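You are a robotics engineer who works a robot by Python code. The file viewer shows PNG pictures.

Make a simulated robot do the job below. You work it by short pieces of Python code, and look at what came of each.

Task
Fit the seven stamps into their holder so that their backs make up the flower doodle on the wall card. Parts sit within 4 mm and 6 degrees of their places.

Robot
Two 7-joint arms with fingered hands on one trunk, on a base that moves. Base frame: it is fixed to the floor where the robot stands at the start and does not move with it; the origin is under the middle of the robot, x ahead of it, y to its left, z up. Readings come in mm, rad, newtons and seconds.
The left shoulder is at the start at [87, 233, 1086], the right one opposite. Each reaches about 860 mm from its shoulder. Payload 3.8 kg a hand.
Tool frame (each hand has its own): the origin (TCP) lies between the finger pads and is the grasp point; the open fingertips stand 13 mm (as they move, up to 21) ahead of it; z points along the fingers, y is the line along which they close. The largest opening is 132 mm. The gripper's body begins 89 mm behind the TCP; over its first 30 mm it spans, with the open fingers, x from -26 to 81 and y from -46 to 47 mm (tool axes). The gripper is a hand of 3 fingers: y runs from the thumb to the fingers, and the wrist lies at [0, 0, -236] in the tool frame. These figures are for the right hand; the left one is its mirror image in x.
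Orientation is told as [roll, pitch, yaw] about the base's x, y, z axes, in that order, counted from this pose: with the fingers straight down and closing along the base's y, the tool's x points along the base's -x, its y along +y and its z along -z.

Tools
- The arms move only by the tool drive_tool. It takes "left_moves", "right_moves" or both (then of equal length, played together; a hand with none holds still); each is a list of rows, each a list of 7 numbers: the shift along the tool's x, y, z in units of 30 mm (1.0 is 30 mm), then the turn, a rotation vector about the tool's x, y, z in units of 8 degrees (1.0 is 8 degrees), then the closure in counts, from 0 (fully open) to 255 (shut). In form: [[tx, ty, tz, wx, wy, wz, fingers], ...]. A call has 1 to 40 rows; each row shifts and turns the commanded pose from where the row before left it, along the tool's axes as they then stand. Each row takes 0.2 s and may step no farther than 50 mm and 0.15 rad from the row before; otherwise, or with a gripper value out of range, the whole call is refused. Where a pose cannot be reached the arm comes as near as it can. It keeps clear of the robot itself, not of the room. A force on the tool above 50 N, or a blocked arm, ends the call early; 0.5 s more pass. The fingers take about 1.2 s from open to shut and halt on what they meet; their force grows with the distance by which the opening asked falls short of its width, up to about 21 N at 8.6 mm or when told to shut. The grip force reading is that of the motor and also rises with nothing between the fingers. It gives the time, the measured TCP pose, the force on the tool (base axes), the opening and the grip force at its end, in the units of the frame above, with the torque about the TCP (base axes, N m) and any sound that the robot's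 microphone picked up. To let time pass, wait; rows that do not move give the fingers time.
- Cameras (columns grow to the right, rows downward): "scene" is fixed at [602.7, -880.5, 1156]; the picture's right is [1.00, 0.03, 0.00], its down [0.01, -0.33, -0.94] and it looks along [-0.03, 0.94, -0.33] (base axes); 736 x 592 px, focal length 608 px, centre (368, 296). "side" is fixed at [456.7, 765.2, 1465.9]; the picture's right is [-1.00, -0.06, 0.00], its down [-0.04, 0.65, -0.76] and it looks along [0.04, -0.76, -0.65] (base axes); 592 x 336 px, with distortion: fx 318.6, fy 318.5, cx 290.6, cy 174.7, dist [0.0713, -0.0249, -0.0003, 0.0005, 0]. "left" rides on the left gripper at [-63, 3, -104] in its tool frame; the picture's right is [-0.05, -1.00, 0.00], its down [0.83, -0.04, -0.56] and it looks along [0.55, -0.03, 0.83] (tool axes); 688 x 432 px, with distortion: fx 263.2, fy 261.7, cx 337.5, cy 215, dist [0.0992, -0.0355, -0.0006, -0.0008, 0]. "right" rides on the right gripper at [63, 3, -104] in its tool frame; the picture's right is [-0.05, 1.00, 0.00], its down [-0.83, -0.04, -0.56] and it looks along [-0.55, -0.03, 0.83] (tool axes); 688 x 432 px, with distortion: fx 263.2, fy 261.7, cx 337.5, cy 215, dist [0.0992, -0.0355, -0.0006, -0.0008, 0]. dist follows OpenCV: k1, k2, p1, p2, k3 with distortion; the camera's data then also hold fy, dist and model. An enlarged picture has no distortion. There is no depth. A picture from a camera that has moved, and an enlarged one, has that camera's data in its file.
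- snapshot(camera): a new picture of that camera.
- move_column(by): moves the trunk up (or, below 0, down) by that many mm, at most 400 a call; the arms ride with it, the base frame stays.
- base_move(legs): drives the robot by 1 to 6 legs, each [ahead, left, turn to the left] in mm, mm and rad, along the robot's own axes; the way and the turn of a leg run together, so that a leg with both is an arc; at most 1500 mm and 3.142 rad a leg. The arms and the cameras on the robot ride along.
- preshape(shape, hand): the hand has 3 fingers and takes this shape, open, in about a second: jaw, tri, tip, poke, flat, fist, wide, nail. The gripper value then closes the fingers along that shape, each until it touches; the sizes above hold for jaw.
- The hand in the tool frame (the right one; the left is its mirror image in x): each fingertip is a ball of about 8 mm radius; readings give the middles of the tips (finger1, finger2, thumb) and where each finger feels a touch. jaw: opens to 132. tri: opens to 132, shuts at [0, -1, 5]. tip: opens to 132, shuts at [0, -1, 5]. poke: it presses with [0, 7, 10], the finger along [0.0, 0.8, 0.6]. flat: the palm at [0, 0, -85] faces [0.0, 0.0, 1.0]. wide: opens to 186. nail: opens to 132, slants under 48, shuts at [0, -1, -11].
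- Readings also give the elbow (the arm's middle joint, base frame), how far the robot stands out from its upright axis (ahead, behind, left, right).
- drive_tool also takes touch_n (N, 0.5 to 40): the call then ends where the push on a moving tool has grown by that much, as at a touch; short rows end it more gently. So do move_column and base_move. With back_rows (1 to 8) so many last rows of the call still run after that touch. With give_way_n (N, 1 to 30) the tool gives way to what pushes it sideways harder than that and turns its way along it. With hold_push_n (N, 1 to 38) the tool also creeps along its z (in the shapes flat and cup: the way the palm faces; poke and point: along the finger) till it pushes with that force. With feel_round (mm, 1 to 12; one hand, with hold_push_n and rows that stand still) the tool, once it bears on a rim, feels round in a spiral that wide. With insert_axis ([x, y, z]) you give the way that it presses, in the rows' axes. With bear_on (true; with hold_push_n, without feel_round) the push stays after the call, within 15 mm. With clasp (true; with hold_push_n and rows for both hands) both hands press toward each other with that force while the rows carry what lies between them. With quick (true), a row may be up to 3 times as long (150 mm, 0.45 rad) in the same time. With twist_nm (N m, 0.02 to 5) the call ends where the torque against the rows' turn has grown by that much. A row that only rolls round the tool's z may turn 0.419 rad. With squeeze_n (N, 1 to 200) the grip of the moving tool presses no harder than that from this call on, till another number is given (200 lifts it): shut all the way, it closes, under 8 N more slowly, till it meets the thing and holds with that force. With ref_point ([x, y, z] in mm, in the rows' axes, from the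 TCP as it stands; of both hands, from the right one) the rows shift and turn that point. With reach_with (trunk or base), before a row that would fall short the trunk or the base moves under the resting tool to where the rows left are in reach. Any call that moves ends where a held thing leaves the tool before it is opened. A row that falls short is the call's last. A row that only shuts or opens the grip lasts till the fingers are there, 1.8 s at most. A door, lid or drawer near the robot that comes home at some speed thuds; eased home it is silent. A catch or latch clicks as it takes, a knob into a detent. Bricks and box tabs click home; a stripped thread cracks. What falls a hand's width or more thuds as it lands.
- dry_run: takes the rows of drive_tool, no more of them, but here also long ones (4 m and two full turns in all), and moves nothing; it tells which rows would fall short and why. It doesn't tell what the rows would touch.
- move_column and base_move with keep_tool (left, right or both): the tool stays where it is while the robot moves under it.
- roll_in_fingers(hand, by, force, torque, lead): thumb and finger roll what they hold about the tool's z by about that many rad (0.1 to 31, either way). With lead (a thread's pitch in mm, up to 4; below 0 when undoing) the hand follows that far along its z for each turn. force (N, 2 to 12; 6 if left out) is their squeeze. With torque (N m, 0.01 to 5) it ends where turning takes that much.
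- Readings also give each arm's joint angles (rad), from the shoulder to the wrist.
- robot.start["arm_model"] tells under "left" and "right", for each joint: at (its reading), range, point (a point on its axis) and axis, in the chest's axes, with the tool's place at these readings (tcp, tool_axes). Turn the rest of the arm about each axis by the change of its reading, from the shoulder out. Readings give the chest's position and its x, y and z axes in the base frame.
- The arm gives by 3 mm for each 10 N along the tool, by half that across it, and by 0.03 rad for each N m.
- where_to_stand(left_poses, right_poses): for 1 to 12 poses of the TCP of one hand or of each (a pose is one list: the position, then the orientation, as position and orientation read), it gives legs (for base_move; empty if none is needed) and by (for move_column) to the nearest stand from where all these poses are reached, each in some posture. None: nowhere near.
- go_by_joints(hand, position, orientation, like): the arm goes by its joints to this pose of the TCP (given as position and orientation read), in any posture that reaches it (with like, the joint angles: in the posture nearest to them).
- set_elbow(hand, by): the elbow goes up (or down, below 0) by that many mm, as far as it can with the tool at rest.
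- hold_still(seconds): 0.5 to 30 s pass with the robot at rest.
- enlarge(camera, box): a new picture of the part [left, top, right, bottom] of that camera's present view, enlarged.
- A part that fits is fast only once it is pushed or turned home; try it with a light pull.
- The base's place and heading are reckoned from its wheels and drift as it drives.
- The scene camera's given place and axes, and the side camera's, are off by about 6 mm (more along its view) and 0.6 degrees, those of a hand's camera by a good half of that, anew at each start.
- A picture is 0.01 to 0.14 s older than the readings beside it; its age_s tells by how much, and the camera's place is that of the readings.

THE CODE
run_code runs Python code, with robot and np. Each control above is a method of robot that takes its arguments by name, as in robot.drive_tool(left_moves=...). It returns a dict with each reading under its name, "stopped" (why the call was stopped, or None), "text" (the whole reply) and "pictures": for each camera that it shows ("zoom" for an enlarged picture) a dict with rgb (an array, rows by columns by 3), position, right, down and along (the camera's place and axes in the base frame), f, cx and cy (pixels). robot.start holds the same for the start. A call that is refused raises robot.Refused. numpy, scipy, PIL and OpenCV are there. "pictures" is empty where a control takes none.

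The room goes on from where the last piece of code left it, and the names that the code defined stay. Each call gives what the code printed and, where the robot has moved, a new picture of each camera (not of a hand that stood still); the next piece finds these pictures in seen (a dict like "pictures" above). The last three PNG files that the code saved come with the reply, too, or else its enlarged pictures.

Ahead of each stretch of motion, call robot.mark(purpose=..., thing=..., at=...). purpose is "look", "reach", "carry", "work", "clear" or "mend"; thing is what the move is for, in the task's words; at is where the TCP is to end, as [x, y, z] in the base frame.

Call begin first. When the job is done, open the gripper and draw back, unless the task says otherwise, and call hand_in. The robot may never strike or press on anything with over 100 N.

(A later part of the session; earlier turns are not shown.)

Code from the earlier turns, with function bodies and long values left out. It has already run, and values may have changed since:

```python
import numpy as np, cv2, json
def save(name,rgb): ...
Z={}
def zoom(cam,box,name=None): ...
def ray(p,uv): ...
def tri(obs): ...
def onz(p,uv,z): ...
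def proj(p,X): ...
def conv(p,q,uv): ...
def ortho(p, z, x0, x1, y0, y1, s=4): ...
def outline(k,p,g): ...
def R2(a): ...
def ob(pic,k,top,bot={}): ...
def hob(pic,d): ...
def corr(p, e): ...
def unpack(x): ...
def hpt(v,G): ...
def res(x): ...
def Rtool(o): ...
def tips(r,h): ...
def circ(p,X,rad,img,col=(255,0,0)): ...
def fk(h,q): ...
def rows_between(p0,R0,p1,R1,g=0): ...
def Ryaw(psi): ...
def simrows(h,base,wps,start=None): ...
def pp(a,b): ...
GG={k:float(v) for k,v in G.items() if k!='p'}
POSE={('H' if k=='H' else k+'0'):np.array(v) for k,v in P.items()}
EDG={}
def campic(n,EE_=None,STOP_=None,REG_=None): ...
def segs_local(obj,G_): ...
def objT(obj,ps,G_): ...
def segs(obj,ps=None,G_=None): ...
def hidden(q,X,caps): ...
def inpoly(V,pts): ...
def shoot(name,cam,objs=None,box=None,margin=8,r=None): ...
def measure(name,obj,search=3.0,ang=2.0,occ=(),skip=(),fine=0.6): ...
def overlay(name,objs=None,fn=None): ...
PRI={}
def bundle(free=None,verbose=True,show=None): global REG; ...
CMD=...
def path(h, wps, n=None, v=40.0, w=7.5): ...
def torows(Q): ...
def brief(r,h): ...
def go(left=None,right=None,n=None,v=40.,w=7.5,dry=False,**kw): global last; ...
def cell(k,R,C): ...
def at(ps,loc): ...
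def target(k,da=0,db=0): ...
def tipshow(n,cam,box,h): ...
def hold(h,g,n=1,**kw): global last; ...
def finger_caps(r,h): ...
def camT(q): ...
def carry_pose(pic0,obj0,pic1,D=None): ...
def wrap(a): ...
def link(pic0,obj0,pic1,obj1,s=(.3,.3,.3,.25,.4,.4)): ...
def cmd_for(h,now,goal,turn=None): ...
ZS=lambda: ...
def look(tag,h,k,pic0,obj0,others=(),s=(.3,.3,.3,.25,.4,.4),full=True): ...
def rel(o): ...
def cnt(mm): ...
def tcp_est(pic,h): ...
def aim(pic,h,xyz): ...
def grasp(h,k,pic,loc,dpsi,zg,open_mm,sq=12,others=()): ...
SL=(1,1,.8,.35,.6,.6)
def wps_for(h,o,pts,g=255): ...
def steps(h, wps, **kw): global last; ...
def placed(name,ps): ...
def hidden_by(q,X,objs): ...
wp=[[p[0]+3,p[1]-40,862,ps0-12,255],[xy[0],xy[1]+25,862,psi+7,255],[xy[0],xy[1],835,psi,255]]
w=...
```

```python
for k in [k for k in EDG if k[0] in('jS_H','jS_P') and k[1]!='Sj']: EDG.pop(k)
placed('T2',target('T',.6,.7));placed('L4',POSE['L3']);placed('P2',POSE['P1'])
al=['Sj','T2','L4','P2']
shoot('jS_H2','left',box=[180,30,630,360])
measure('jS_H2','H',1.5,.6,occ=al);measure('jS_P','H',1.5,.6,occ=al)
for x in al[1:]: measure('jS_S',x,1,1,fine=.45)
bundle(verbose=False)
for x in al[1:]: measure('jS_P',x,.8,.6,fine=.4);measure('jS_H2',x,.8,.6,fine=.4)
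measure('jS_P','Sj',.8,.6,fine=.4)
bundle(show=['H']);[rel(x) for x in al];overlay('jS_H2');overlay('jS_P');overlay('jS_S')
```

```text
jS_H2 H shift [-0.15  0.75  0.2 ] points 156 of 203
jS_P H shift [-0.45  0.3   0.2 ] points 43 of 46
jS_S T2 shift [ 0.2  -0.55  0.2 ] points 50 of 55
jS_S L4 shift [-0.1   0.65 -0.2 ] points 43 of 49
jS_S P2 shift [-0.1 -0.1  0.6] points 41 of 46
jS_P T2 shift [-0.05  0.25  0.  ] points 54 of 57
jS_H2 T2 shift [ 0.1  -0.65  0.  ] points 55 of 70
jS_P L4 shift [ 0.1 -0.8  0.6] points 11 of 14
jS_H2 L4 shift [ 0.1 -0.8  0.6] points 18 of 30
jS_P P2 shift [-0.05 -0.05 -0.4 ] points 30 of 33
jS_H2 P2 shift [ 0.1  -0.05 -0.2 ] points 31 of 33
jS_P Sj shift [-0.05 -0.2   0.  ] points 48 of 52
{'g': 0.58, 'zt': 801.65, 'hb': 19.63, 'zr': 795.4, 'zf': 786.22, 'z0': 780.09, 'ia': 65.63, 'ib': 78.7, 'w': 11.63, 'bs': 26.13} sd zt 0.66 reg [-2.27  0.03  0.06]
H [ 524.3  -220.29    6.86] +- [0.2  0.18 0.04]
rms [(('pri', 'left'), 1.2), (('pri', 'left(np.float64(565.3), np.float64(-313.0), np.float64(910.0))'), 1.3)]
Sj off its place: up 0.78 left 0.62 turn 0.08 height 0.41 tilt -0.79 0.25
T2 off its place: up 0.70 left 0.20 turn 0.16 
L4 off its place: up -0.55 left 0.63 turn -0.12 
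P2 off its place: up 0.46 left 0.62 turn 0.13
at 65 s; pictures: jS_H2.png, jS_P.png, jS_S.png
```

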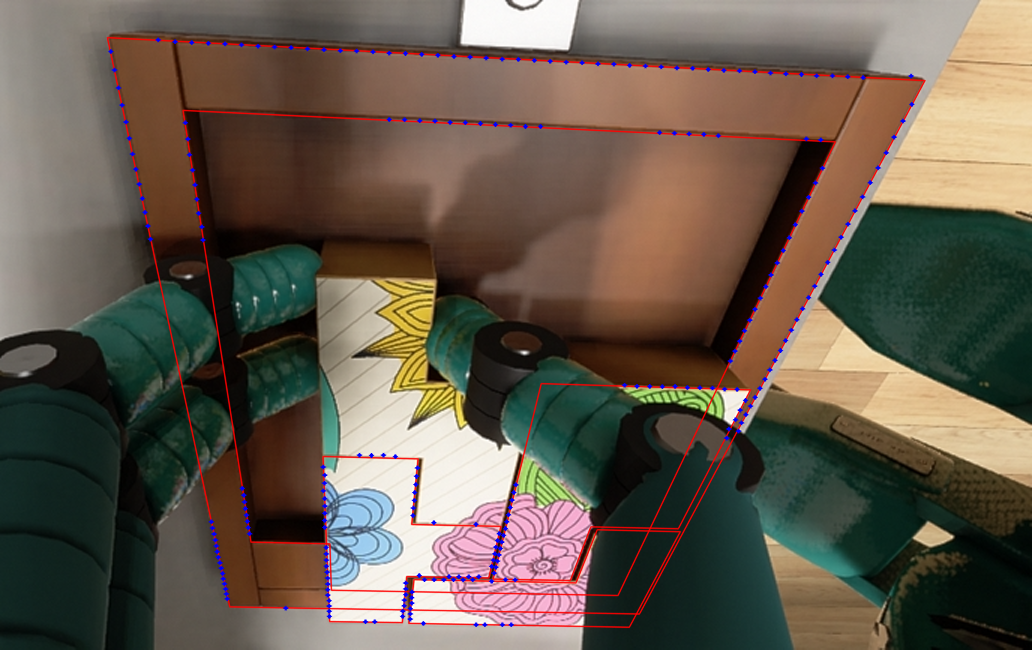

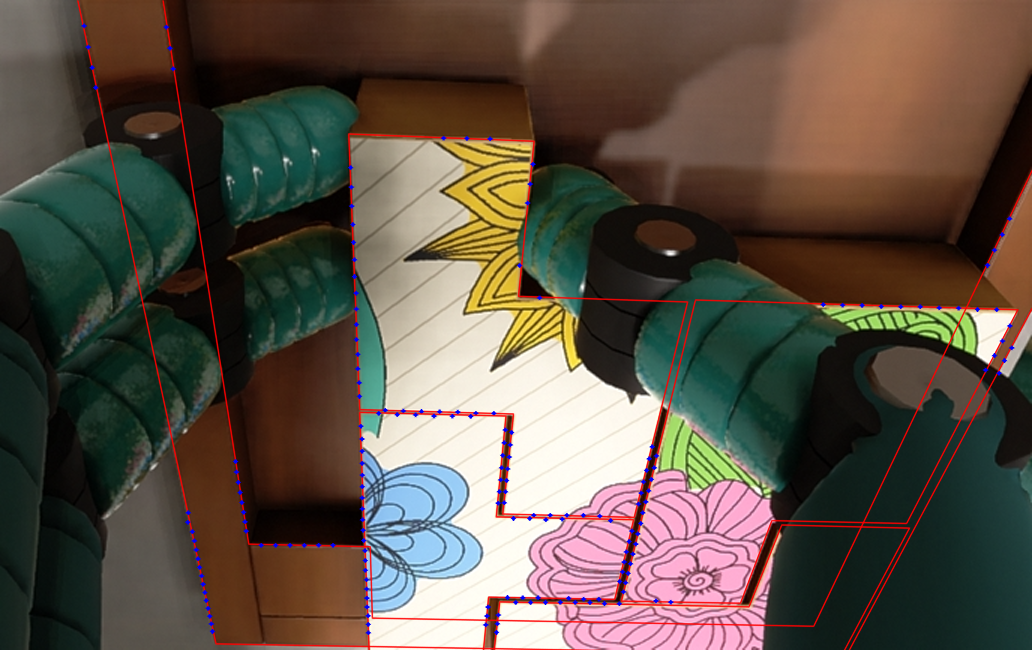

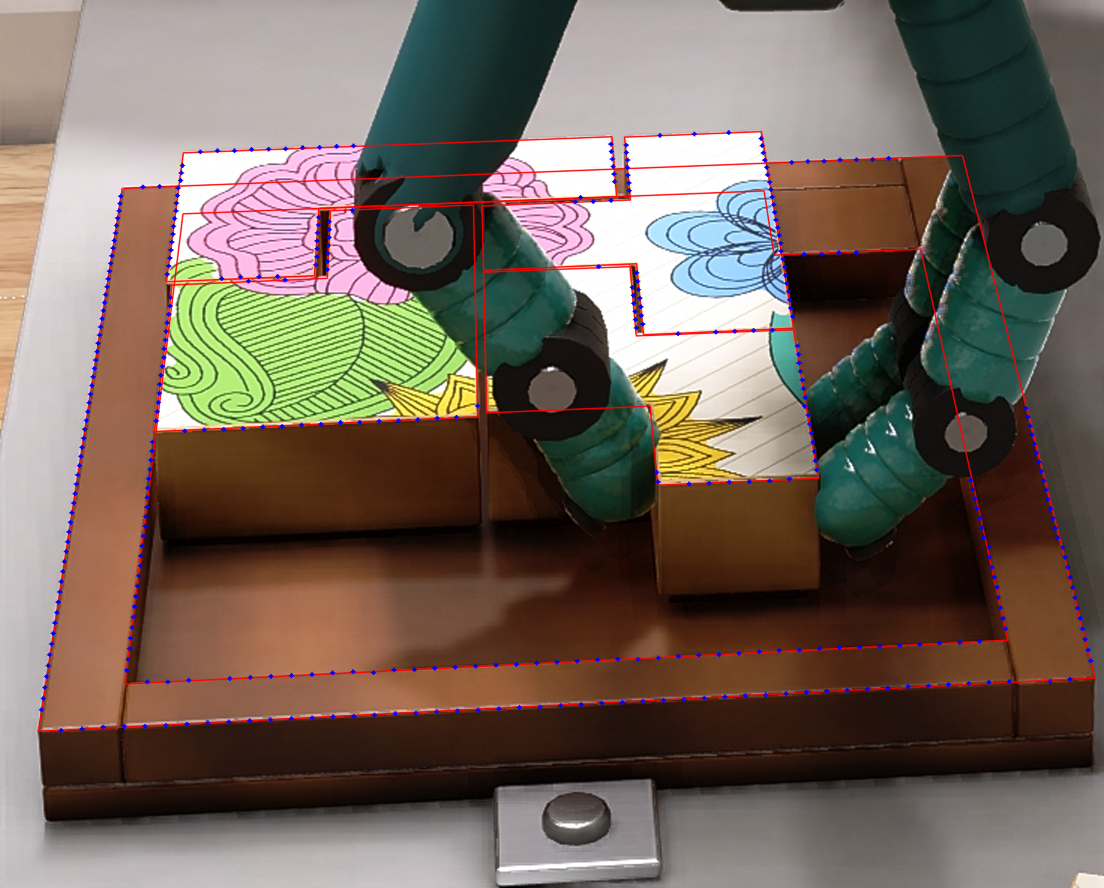

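```python
p=CMD['left']['p'].copy();psi=CMD['left']['psi']
robot.mark(purpose="clear",thing="Z-shaped stamp",at=[float(p[0]),float(p[1]),845])
r=hold('left',cnt(33));g=CMD['left']['g']
r=go(left=[[p[0],p[1],845,psi,g]],n=4)
pI=POSE['I0'][:2]
robot.mark(purpose="reach",thing="straight blue and teal stamp",at=[float(pI[0]),float(pI[1]),842])
r=robot.preshape(shape='tip',hand='right');last=r;print(r['text'])
```

```text
left pos [556.3, -251.5, 807.5] rpy [ -0.11  -0.29 -83.08] F [0.1, -1.1, 0.7] open 32.4 grip 0.1 tips [[-12.1, 24.0, 5.1], [12.0, 23.7, 5.4], [0.2, -25.3, 3.6]] | cmd [ 555.68 -251.82  807.85] -82.88 stopped None
left pos [555.0, -253.7, 844.4] rpy [ -0.23  -0.29 -83.08] F [-0.1, 0.4, 0.6] open 32.9 grip 0.0 tips [[-12.1, 24.0, 5.1], [12.0, 23.7, 5.4], [0.2, -25.3, 3.6]] | cmd [ 555.68 -251.82  845.  ] -82.88 stopped None
clock: 68.1
left_position: [555.0, -253.6, 844.5]
left_orientation: [-0.002, -0.005, -1.45]
left_contact_force: [-0.5, 0.4, 0.2]
left_wrist_torque: [0.02, -0.02, -0.01]
left_opening: 32.9
left_finger_force: 0.1
left_shape: jaw
left_fingertips: [[-12.1, 24.0, 5.1], [12.0, 23.7, 5.4], [0.2, -25.3, 3.6]]
left_joint angles: [1.972, 0.297, -1.213, 1.578, -1.653, 1.658, -1.33]
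left_elbow: [561.7, 46.0, 1058.8]
right_position: [700.1, -479.0, 958.2]
right_orientation: [0.0, -0.002, 0.608]
right_contact_force: [-1.3, -0.6, 0.8]
right_wrist_torque: [0.01, 0.01, -0.01]
right_opening: 131.9
right_finger_force: 0.1
right_shape: tip
right_fingertips: [[11.9, 74.8, 5.2], [-11.4, 74.2, 5.3], [0.1, -74.8, 4.3]]
right_joint angles: [1.81, 1.442, -1.028, 1.553, 1.712, -1.777, -1.611]
right_elbow: [437.2, -612.3, 1128.3]
trunk travel left (down, up): [-376.0, 105.0]
robot x, y, heading: [159.8, -123.3, -0.002]
stands out: [598.0, 280.0, 308.0, 556.0]
chest position: [199.3, -121.9, 1073.5]
chest axes: [[0.8927, 0.0, -0.4507], [0.0, 1.0, 0.0], [0.4507, 0.0, 0.8927]]
at 68 s; pictures: scene, left, side
```

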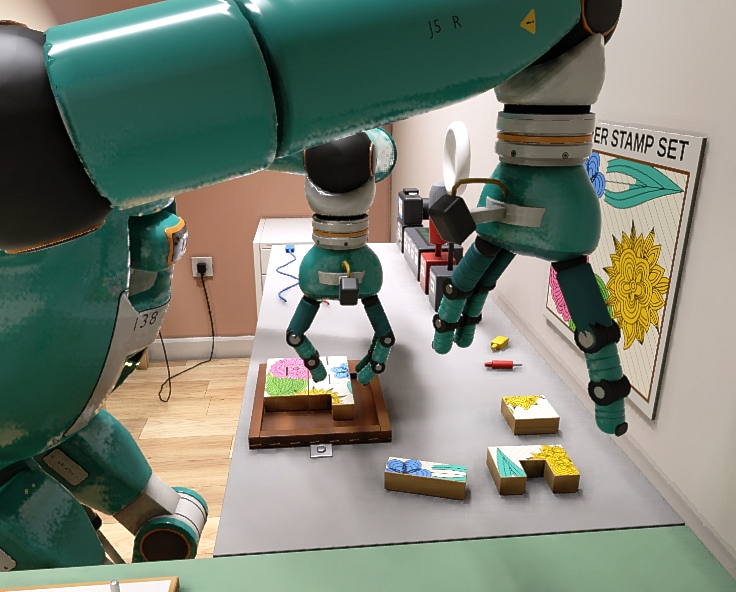

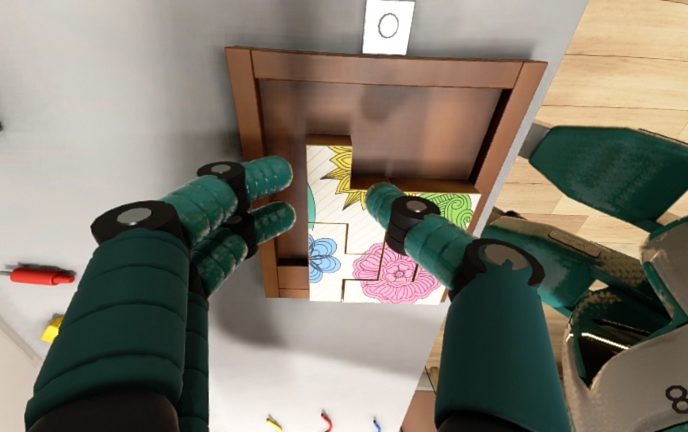

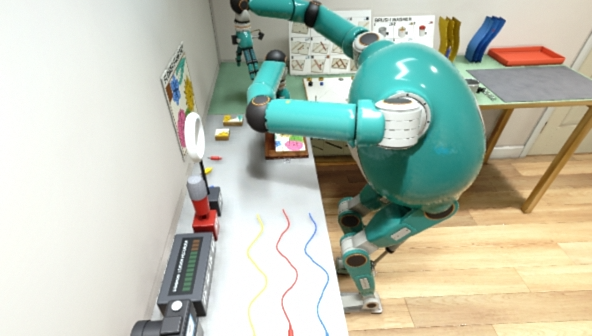

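```python
AL=7.6
def gI_pose(ps):
    psi=ps[2]-AL;ux=np.array([np.cos(np.radians(180+psi)),np.sin(np.radians(180+psi))])
    return ps[:2]-6.0*ux,psi
pI,psiI=gI_pose(POSE['I0']);print(pI,psiI)
p=CMD['left']['p'].copy();psi=CMD['left']['psi'];g=CMD['left']['g']
wl=[[p[0]-10,p[1]+90,890,psi+15,g],[500,110,930,-35,g]]
wr=[[pI[0]+15,pI[1]-25,900,psiI-6,cnt(100)],[pI[0],pI[1],838,psiI,cnt(90)]]
go(left=wl,right=wr,dry=True,v=35)
r=go(left=wl,right=wr,v=35)
shoot('n_I','right',['I0'],margin=25);measure('n_I','I0',4);measure('n_I','U0',3)
placed('S1',POSE['Sj']);shoot('n_s','scene',['H'],margin=12)
for x in('T2','L4','P2','S1'): measure('n_s',x,1,1,fine=.4)
bundle(show=['I0','U0','right']);[rel(x) for x in('T2','L4','P2','S1')];overlay('n_I');overlay('n_s')
```

```text
[ 645.5 -374. ] 71.25830348567384
13 every row is in reach
left fingertips at the last pose, as now bent (base frame): [[523.0, 122.0, 925.0], [504.0, 136.0, 925.0], [486.0, 89.0, 926.0]]
right fingertips at the last pose, as now bent (base frame): [[572.0, -360.0, 832.0], [580.0, -337.0, 832.0], [717.0, -397.0, 833.0]]
left pos [501.4, 109.5, 929.5] rpy [  0.06  -0.23 -35.01] F [-0.5, -0.7, -0.1] open 32.9 grip 0.0 tips [[-12.1, 24.0, 5.1], [12.0, 23.7, 5.4], [0.2, -25.3, 3.6]] | cmd [500. 110. 930.] -35.0 stopped None
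right pos [645.7, -373.1, 836.1] rpy [ 0.    0.   70.93] F [-0.7, 0.0, 0.8] open 89.3 grip 0.1 tips [[11.7, 51.5, 4.4], [-12.2, 51.7, 5.4], [0.7, -54.6, 4.1]] | cmd [ 645.5 -374.   838. ] 71.26 stopped None
n_I I0 shift [ 0.05 -0.55 -0.  ] points 57 of 60
n_I U0 shift [ 0.3  -0.15 -2.  ] points 6 of 7
n_s T2 shift [-0.1   0.35  0.2 ] points 63 of 70
n_s L4 shift [-0.1   0.35 -0.  ] points 58 of 74
n_s P2 shift [ 0.05 -0.1  -0.  ] points 64 of 74
n_s S1 shift [-0.1 -0.4  0.2] points 49 of 55
{'g': 0.58, 'zt': 801.65, 'hb': 19.63, 'zr': 795.4, 'zf': 786.23, 'z0': 780.09, 'ia': 65.63, 'ib': 78.7, 'w': 11.63, 'bs': 26.13} sd zt 0.66 reg [-2.28  0.02  0.06]
right [ 2.88  2.52 -5.42 -0.15  0.01  0.  ] +- [0.46 0.59 0.68 0.08 0.08 0.07]
I0 [ 643.58 -379.67   78.84] +- [0.29 0.25 0.11]
U0 [ 749.47 -359.6   184.65] +- [0.3  0.29 0.1 ]
rms [(('pri', 'left'), 1.2), (('pri', 'left(np.float64(565.3), np.float64(-313.0), np.float64(910.0))'), 1.4)]
T2 off its place: up 0.69 left 0.31 turn 0.20 
L4 off its place: up -0.57 left 0.76 turn -0.04 
P2 off its place: up 0.48 left 0.60 turn 0.16 
S1 off its place: up 0.67 left 0.27 turn 0.24
at 71 s; pictures: scene, right, left, side, n_I.png, n_s.png
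```

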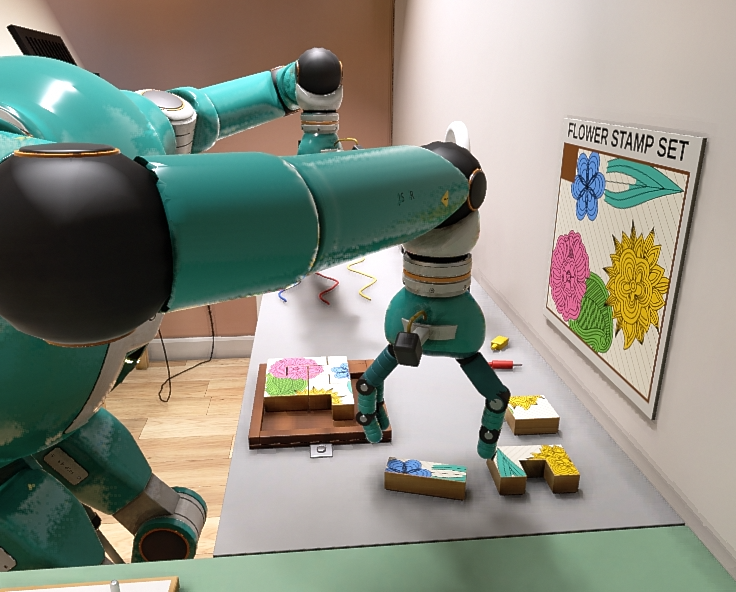

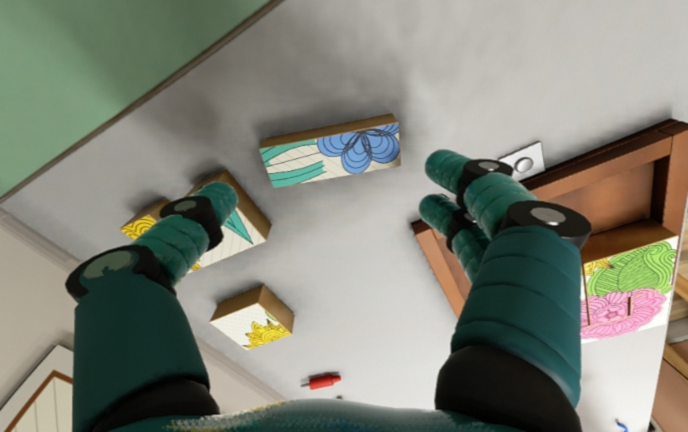

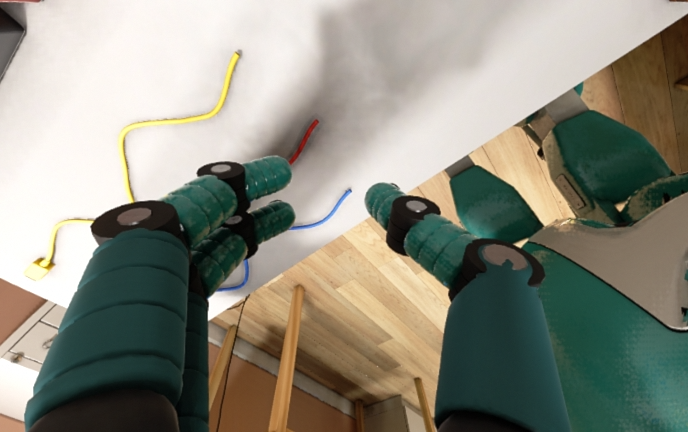

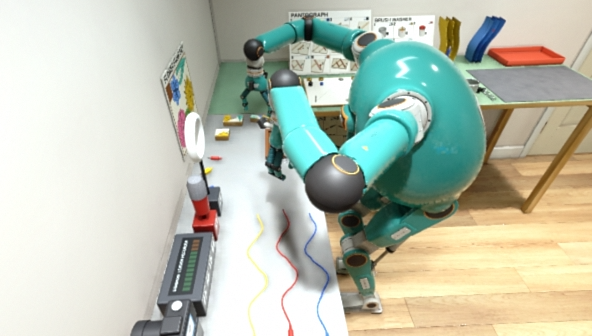

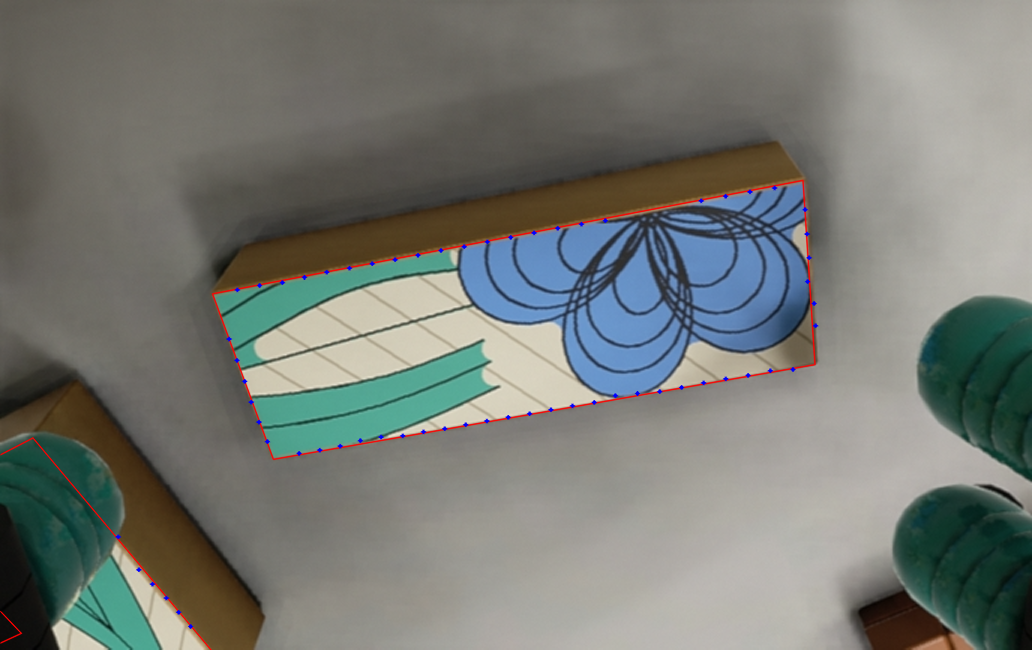

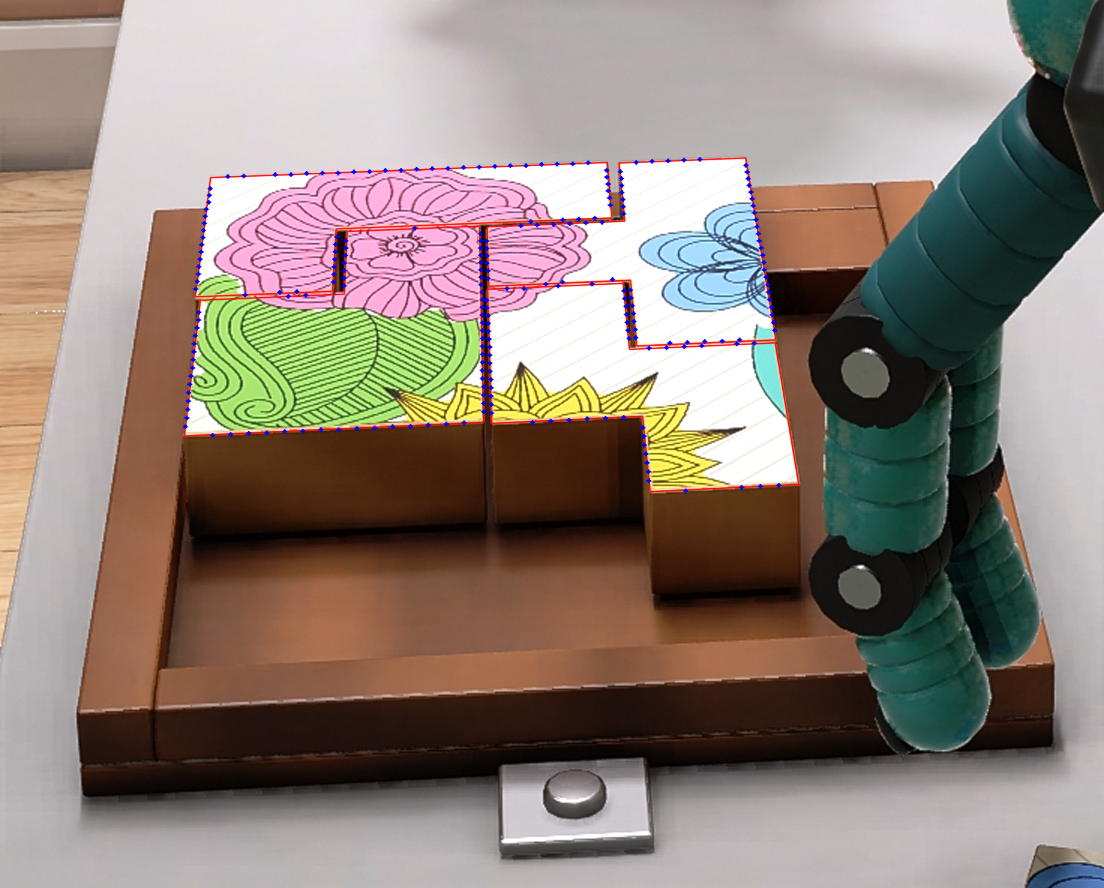

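```python
EDG.pop(('n_I','U0'))
pI,psiI=gI_pose(POSE['I0']);uy=np.array([np.cos(np.radians(90+psiI)),np.sin(np.radians(90+psiI))]);pI=pI+1.0*uy
a=aim('n_I','right',[pI[0],pI[1],802.3]);psi=CMD['right']['psi']+wrap(psiI-np.degrees(last['right_orientation'][2]))*.7;print(a,psi)
r=go(right=[[a[0],a[1],a[2]+15,psi,cnt(88)],[a[0],a[1],a[2],psi,cnt(87)]],n=5)
shoot('o_I','right',['I0'],margin=25);measure('o_I','I0',3)
bundle(show=['I0','right']);overlay('o_I')
e=tcp_est('o_I','right');R_=Rtool(last['right_orientation'])
for t in last['right_fingertips']:
    X=e+R_@np.array(t);print('tip up,left,depth',R2(-np.radians(POSE['I0'][2]))@(X[:2]-POSE['I0'][:2]),GG['zt']-X[2])
shoot('o_s','scene',['I0'],margin=30);save('o_s.png',Z['o_s']['rgb'])
```

```text
[ 644.74 -374.78  804.39] 71.47225083570714
right pos [644.2, -373.1, 803.6] rpy [-0.06  0.   71.45] F [0.1, 0.4, -0.8] open 88.5 grip 0.0 tips [[11.7, 51.5, 4.4], [-12.2, 51.7, 5.4], [0.0, -52.2, 4.9]] | cmd [ 644.74 -374.78  804.39] 71.47 stopped None
o_I I0 shift [ 0.15 -0.45  0.2 ] points 58 of 60
{'g': 0.58, 'zt': 801.65, 'hb': 19.63, 'zr': 795.4, 'zf': 786.23, 'z0': 780.09, 'ia': 65.63, 'ib': 78.69, 'w': 11.63, 'bs': 26.13} sd zt 0.66 reg [-2.23 -0.06  0.06]
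right [ 3.01  2.5  -5.52 -0.18  0.    0.  ] +- [0.43 0.55 0.66 0.08 0.08 0.07]
I0 [ 643.59 -379.62   78.82] +- [0.29 0.25 0.1 ]
rms [(('pri', 'left'), 1.2), (('pri', 'left(np.float64(565.3), np.float64(-313.0), np.float64(910.0))'), 1.4)]
tip up,left,depth [ 1.33 53.45] 3.239652736919197
tip up,left,depth [25.05 50.58] 4.239852236885895
tip up,left,depth [ -0.38 -50.9 ] 3.635952504202578
at 72 s; pictures: scene, right, side, o_I.png, o_s.png
```

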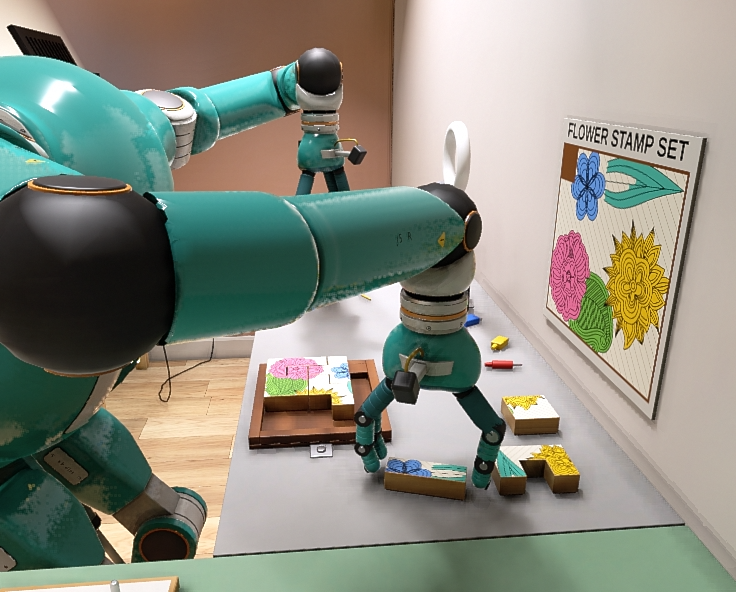

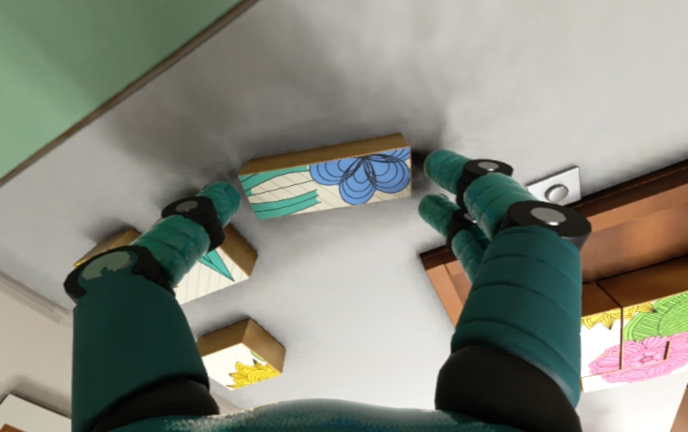

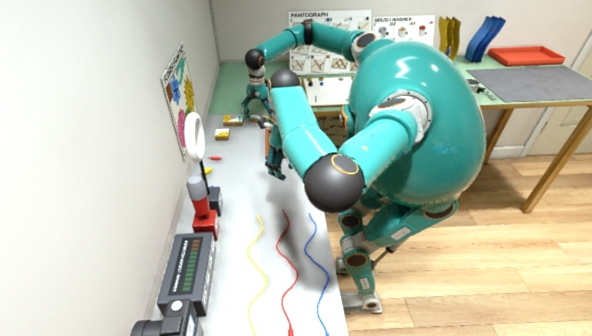

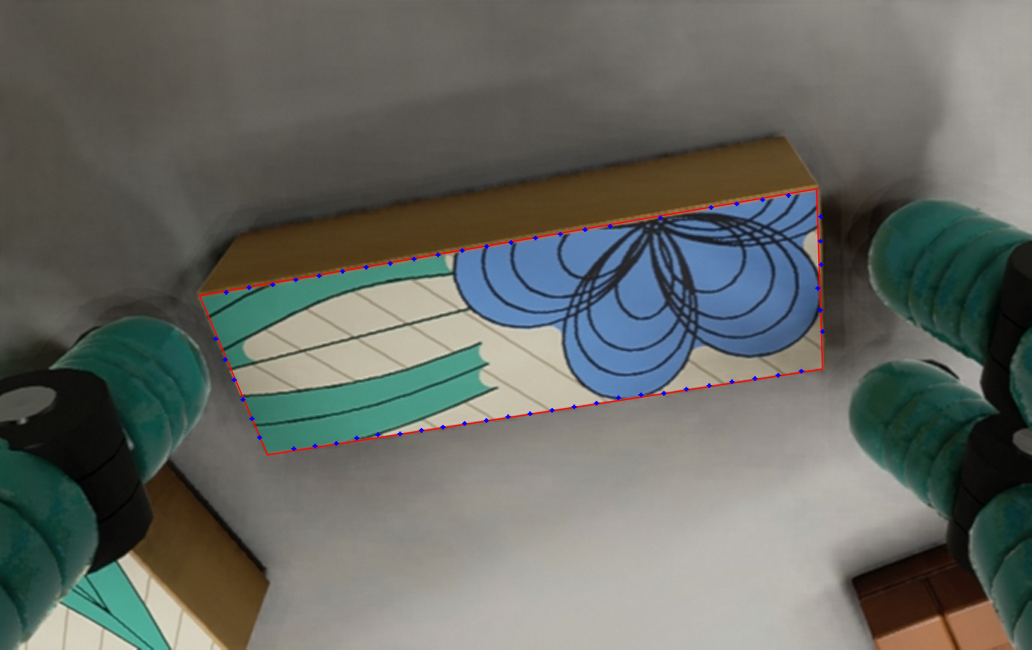

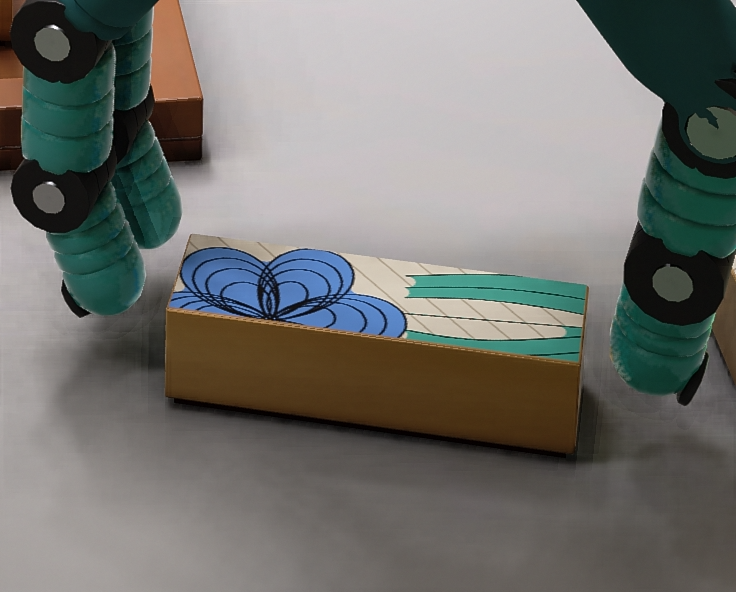

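```python
r=hold('right',cnt(69),squeeze_n=12);print(r.get('right_touch'))
POSE['Ig']=POSE['I0'].copy()
shoot('gI_P','right',['Ig'],margin=22);measure('gI_P','Ig',3,4)
shoot('gI_s','scene',['Ig'],margin=30);measure('gI_s','Ig',3,3)
bundle(show=['Ig','I0']);overlay('gI_P');overlay('gI_s')
```

```text
right pos [644.1, -373.2, 803.9] rpy [-0.06  0.   71.45] F [-0.2, -0.9, 0.0] open 66.9 grip 2.3 tips [[12.1, 45.2, 4.5], [-11.3, 34.5, 5.7], [-0.5, -43.4, 3.4]] | cmd [ 644.74 -374.78  804.39] 71.47 stopped None
[[10.6, 39.4, 5.4], None, [1.4, -36.9, 4.1]]
gI_P Ig shift [-1.95  0.3   0.2 ] points 55 of 56
gI_s Ig shift [-1.8   1.05  0.2 ] points 51 of 55
{'g': 0.59, 'zt': 801.65, 'hb': 19.63, 'zr': 795.39, 'zf': 786.23, 'z0': 780.09, 'ia': 65.62, 'ib': 78.69, 'w': 11.63, 'bs': 26.13} sd zt 0.66 reg [-2.26 -0.07  0.06]
I0 [ 643.59 -379.61   78.82] +- [0.28 0.24 0.1 ]
Ig [ 641.75 -378.41   79.06] +- [0.31 0.27 0.17]
rms [(('pri', 'left'), 1.2), (('pri', 'left(np.float64(565.3), np.float64(-313.0), np.float64(910.0))'), 1.4)]
at 74 s; pictures: scene, right, side, gI_P.png, gI_s.png
```

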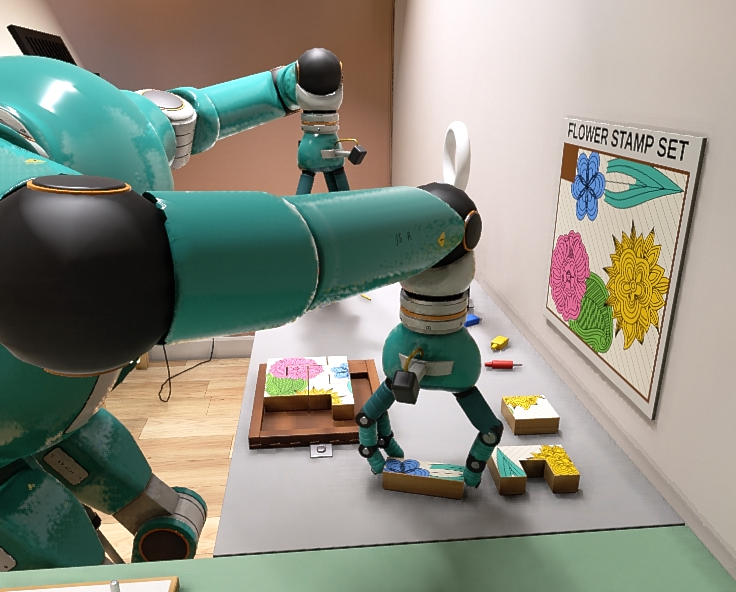

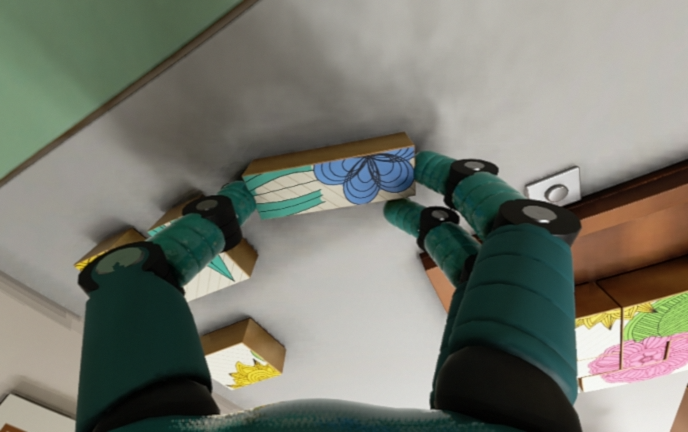

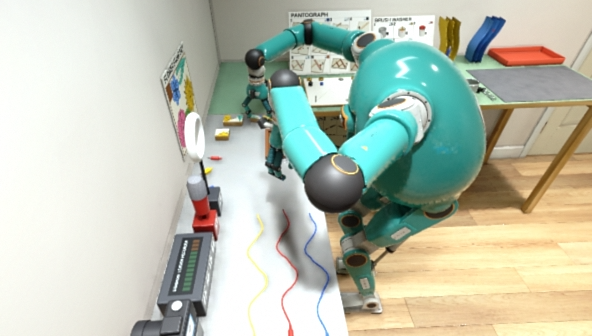

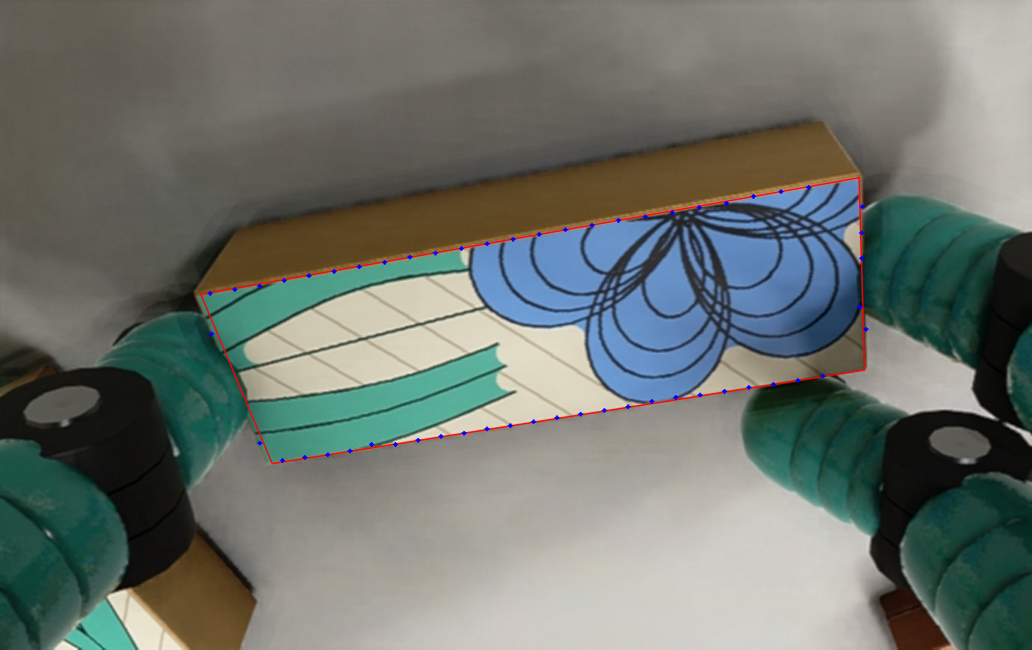

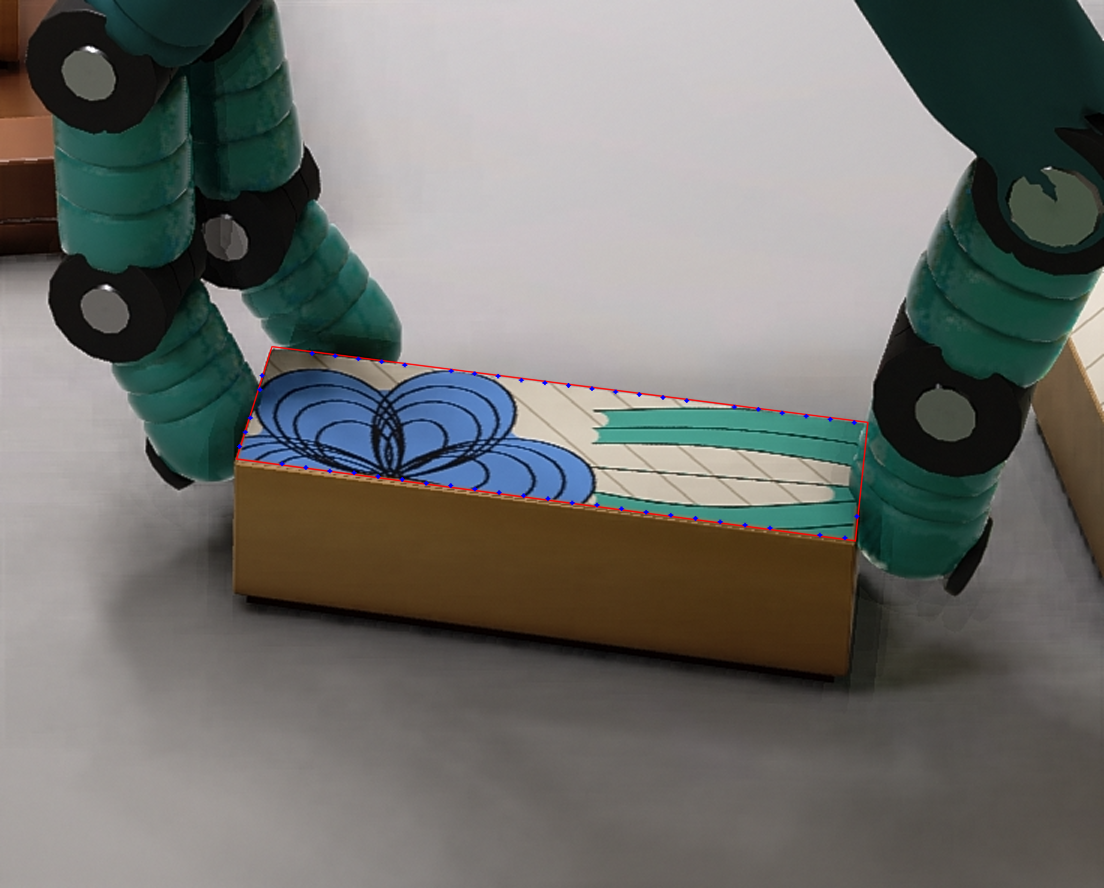

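```python
xy,psi=cmd_for('right',POSE['Ig'],target('I',1.8,-2),turn=-72);print(xy,psi)
robot.mark(purpose="carry",thing="straight blue and teal stamp",at=[float(xy[0]),float(xy[1]),810])
p=CMD['right']['p'].copy();ps0=CMD['right']['psi'];gI=CMD['right']['g']
r=go(right=[[p[0],p[1],836,ps0,gI]],n=5);print(r.get('right_touch'))
shoot('p_I','right',box=[215,100,445,250]);link('gI_P','Ig','p_I','Im',(1.5,1.5,1,1,4,4));measure('p_I','Im',2,2)
shoot('p_s','scene',['Im'],margin=25);measure('p_s','Im',2,2)
bundle(['Im']);print(carry_pose('gI_P','Ig','p_I'));overlay('p_I');overlay('p_s')
wp=[[p[0]-8,p[1]+22,856,ps0-10,gI],[xy[0]+3,xy[1]-12,856,psi+4,gI],[xy[0],xy[1],836,psi,gI]]
go(right=wp,dry=True)
```

```text
[ 580.79 -204.64] -0.7321473324768988
right pos [645.5, -374.3, 836.0] rpy [-0.06  0.   71.45] F [-0.5, 0.3, -0.4] open 70.3 grip 1.9 tips [[11.8, 44.3, 4.4], [-11.6, 40.3, 6.0], [0.2, -45.9, 4.0]] | cmd [ 644.74 -374.78  836.  ] 71.47 stopped None
[[10.9, 38.3, 4.3], None, [0.7, -39.3, 4.1]]
p_I Im shift [ 1.3 -0.5 -0.2] points 54 of 58
p_s Im shift [ 1.3 -0.5 -0.2] points 53 of 58
Im [ 644.38 -380.42   78.82  833.47   -0.1     0.9 ] +- [0.12 0.09 0.23 0.1  0.25 0.24]
rms []
[ 643.09 -379.8    79.01  833.35   -0.12    0.08]
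12 every row is in reach
right fingertips at the last pose, as now bent (base frame): [[570.0, -159.0, 830.0], [594.0, -165.0, 830.0], [581.0, -249.0, 831.0]]
at 76 s; pictures: scene, right, side, p_I.png, p_s.png
```

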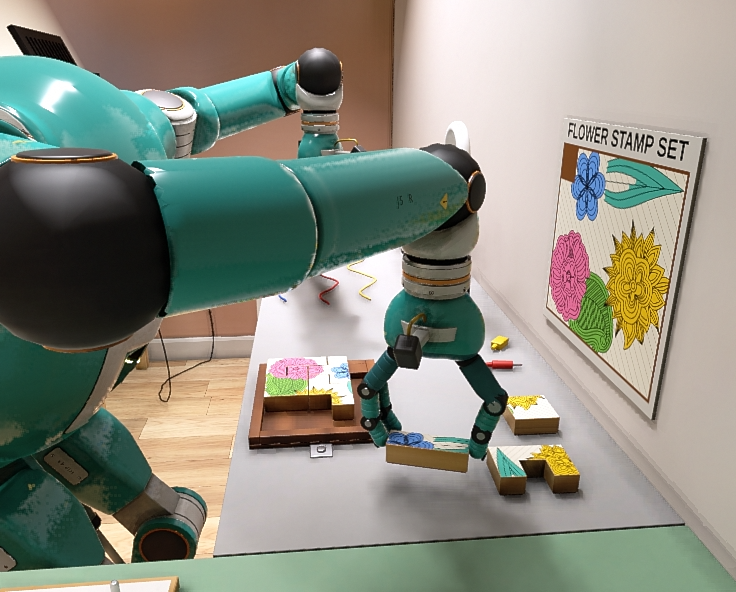

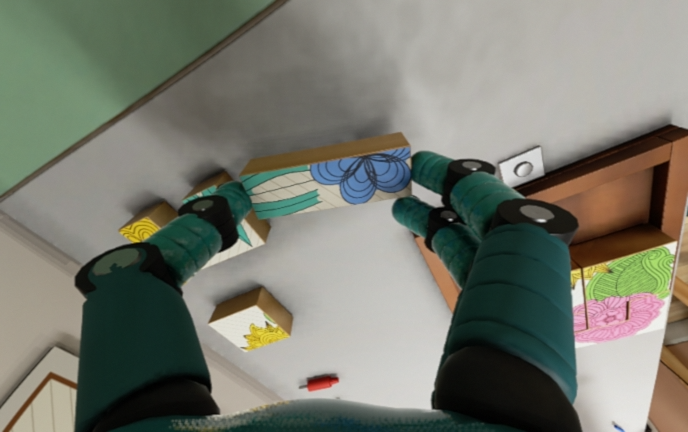

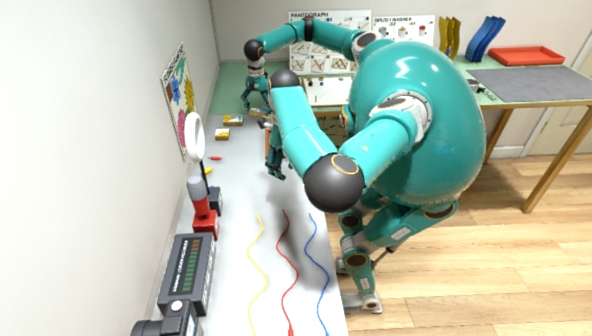

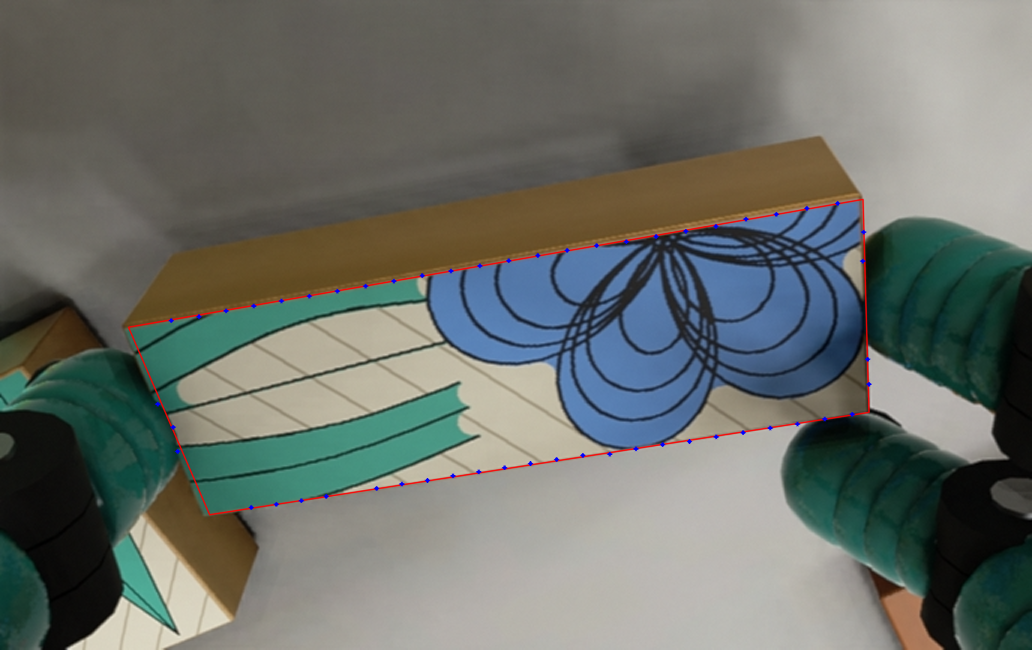

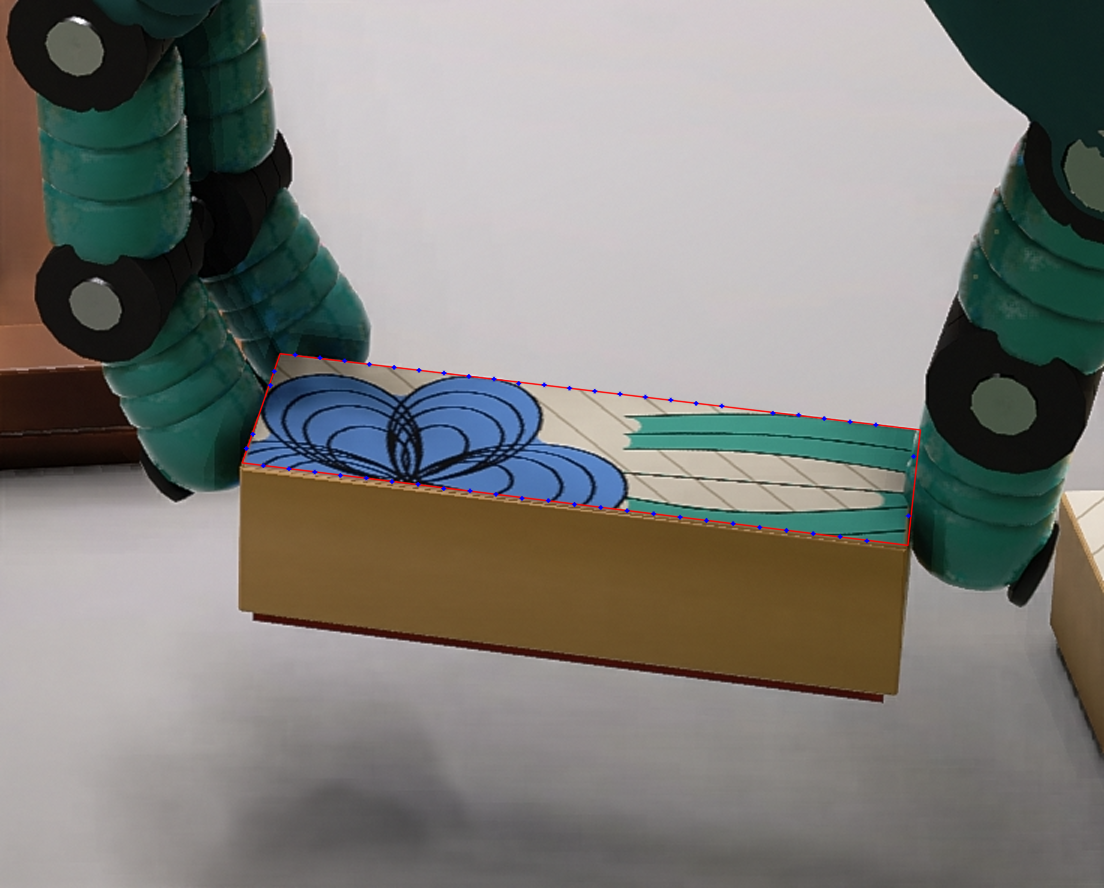

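```python
for k in [('p_I','Im'),('p_s','Im')]: EDG.pop(k)
PRI.pop('Im')
gI=cnt(64);CMD['right']['g']=gI
xy=xy+R2(np.radians(7))@np.array([0,1.3])
wp=[[p[0]-8,p[1]+22,856,ps0-10,gI],[xy[0]+3,xy[1]-12,856,psi+4,gI],[xy[0],xy[1],836,psi,gI]]
r=go(right=wp,v=25,w=6);print(r.get('right_touch'))
o,pic=look('h','right','I','gI_P','Ig',others=['L4','T2','P2','S1'],s=(2,2,1,1,3,3))
```

```text
right pos [579.9, -202.8, 835.3] rpy [ 0.29 -0.23 -0.92] F [-0.2, -0.2, 0.3] open 66.5 grip 5.9 tips [[12.0, 44.7, 4.8], [-12.5, 34.2, 4.7], [0.3, -44.1, 3.8]] | cmd [ 580.64 -203.35  836.  ] -0.73 stopped None
[[11.5, 39.2, 5.8], None, [0.7, -38.8, 4.5]]
hI_H H shift [-0.85 -1.45  0.2 ] points 67 of 78
hI_P H not seen
hI_P Ih shift [-0.2  -0.35 -0.  ] points 55 of 58
hI_S Ih shift [-0.65 -1.55 -0.1 ] points 24 of 25
hI_S H shift [ 0.05 -0.1   0.  ] points 259 of 261
hI_H L4 shift [ 0.3 -0.   0.4] points 17 of 17
hI_P L4 not seen
hI_H T2 shift [ 0.45 -0.15 -0.  ] points 69 of 69
hI_P T2 shift [ 0.75 -0.3   0.2 ] points 30 of 30
hI_H P2 shift [ 1.5   0.15 -0.  ] points 22 of 22
hI_P P2 not seen
hI_H S1 shift [ 0.45 -0.15 -0.  ] points 70 of 70
hI_P S1 shift [ 0.75 -0.15 -0.2 ] points 30 of 30
{'g': 0.58, 'zt': 801.66, 'hb': 19.62, 'zr': 795.42, 'zf': 786.25, 'z0': 780.13, 'ia': 65.62, 'ib': 78.68, 'w': 11.63, 'bs': 26.12} sd zt 0.66 reg [-2.26 -0.15  0.07]
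H [ 524.35 -220.28    6.86] +- [0.19 0.17 0.04]
T2 [ 539.67 -178.79    7.05] +- [0.18 0.19 0.09]
L4 [ 484.43 -165.39    6.83] +- [0.18 0.21 0.17]
P2 [ 487.72 -216.15    7.06] +- [0.19 0.2  0.12]
S1 [ 539.35 -230.92    7.08] +- [0.2  0.2  0.12]
Ih [ 574.4  -202.18    6.81  832.57    0.53    1.36] +- [0.21 0.29 0.29 0.73 0.64 0.63]
rms [(('hI_H', 'P2'), 1.7), (('pri', 'left'), 1.2), (('pri', 'left(np.float64(565.3), np.float64(-313.0), np.float64(910.0))'), 1.4)]
Ih off its place: up -0.14 left -1.01 turn -0.05 height 24.79 tilt 0.53 1.36
L4 off its place: up -0.57 left 0.77 turn -0.03 
T2 off its place: up 0.67 left 0.37 turn 0.19 
P2 off its place: up 0.52 left 0.68 turn 0.20 
S1 off its place: up 0.62 left 0.65 turn 0.22
at 79 s; pictures: scene, right, side, hI_P.png, hI_S.png
```

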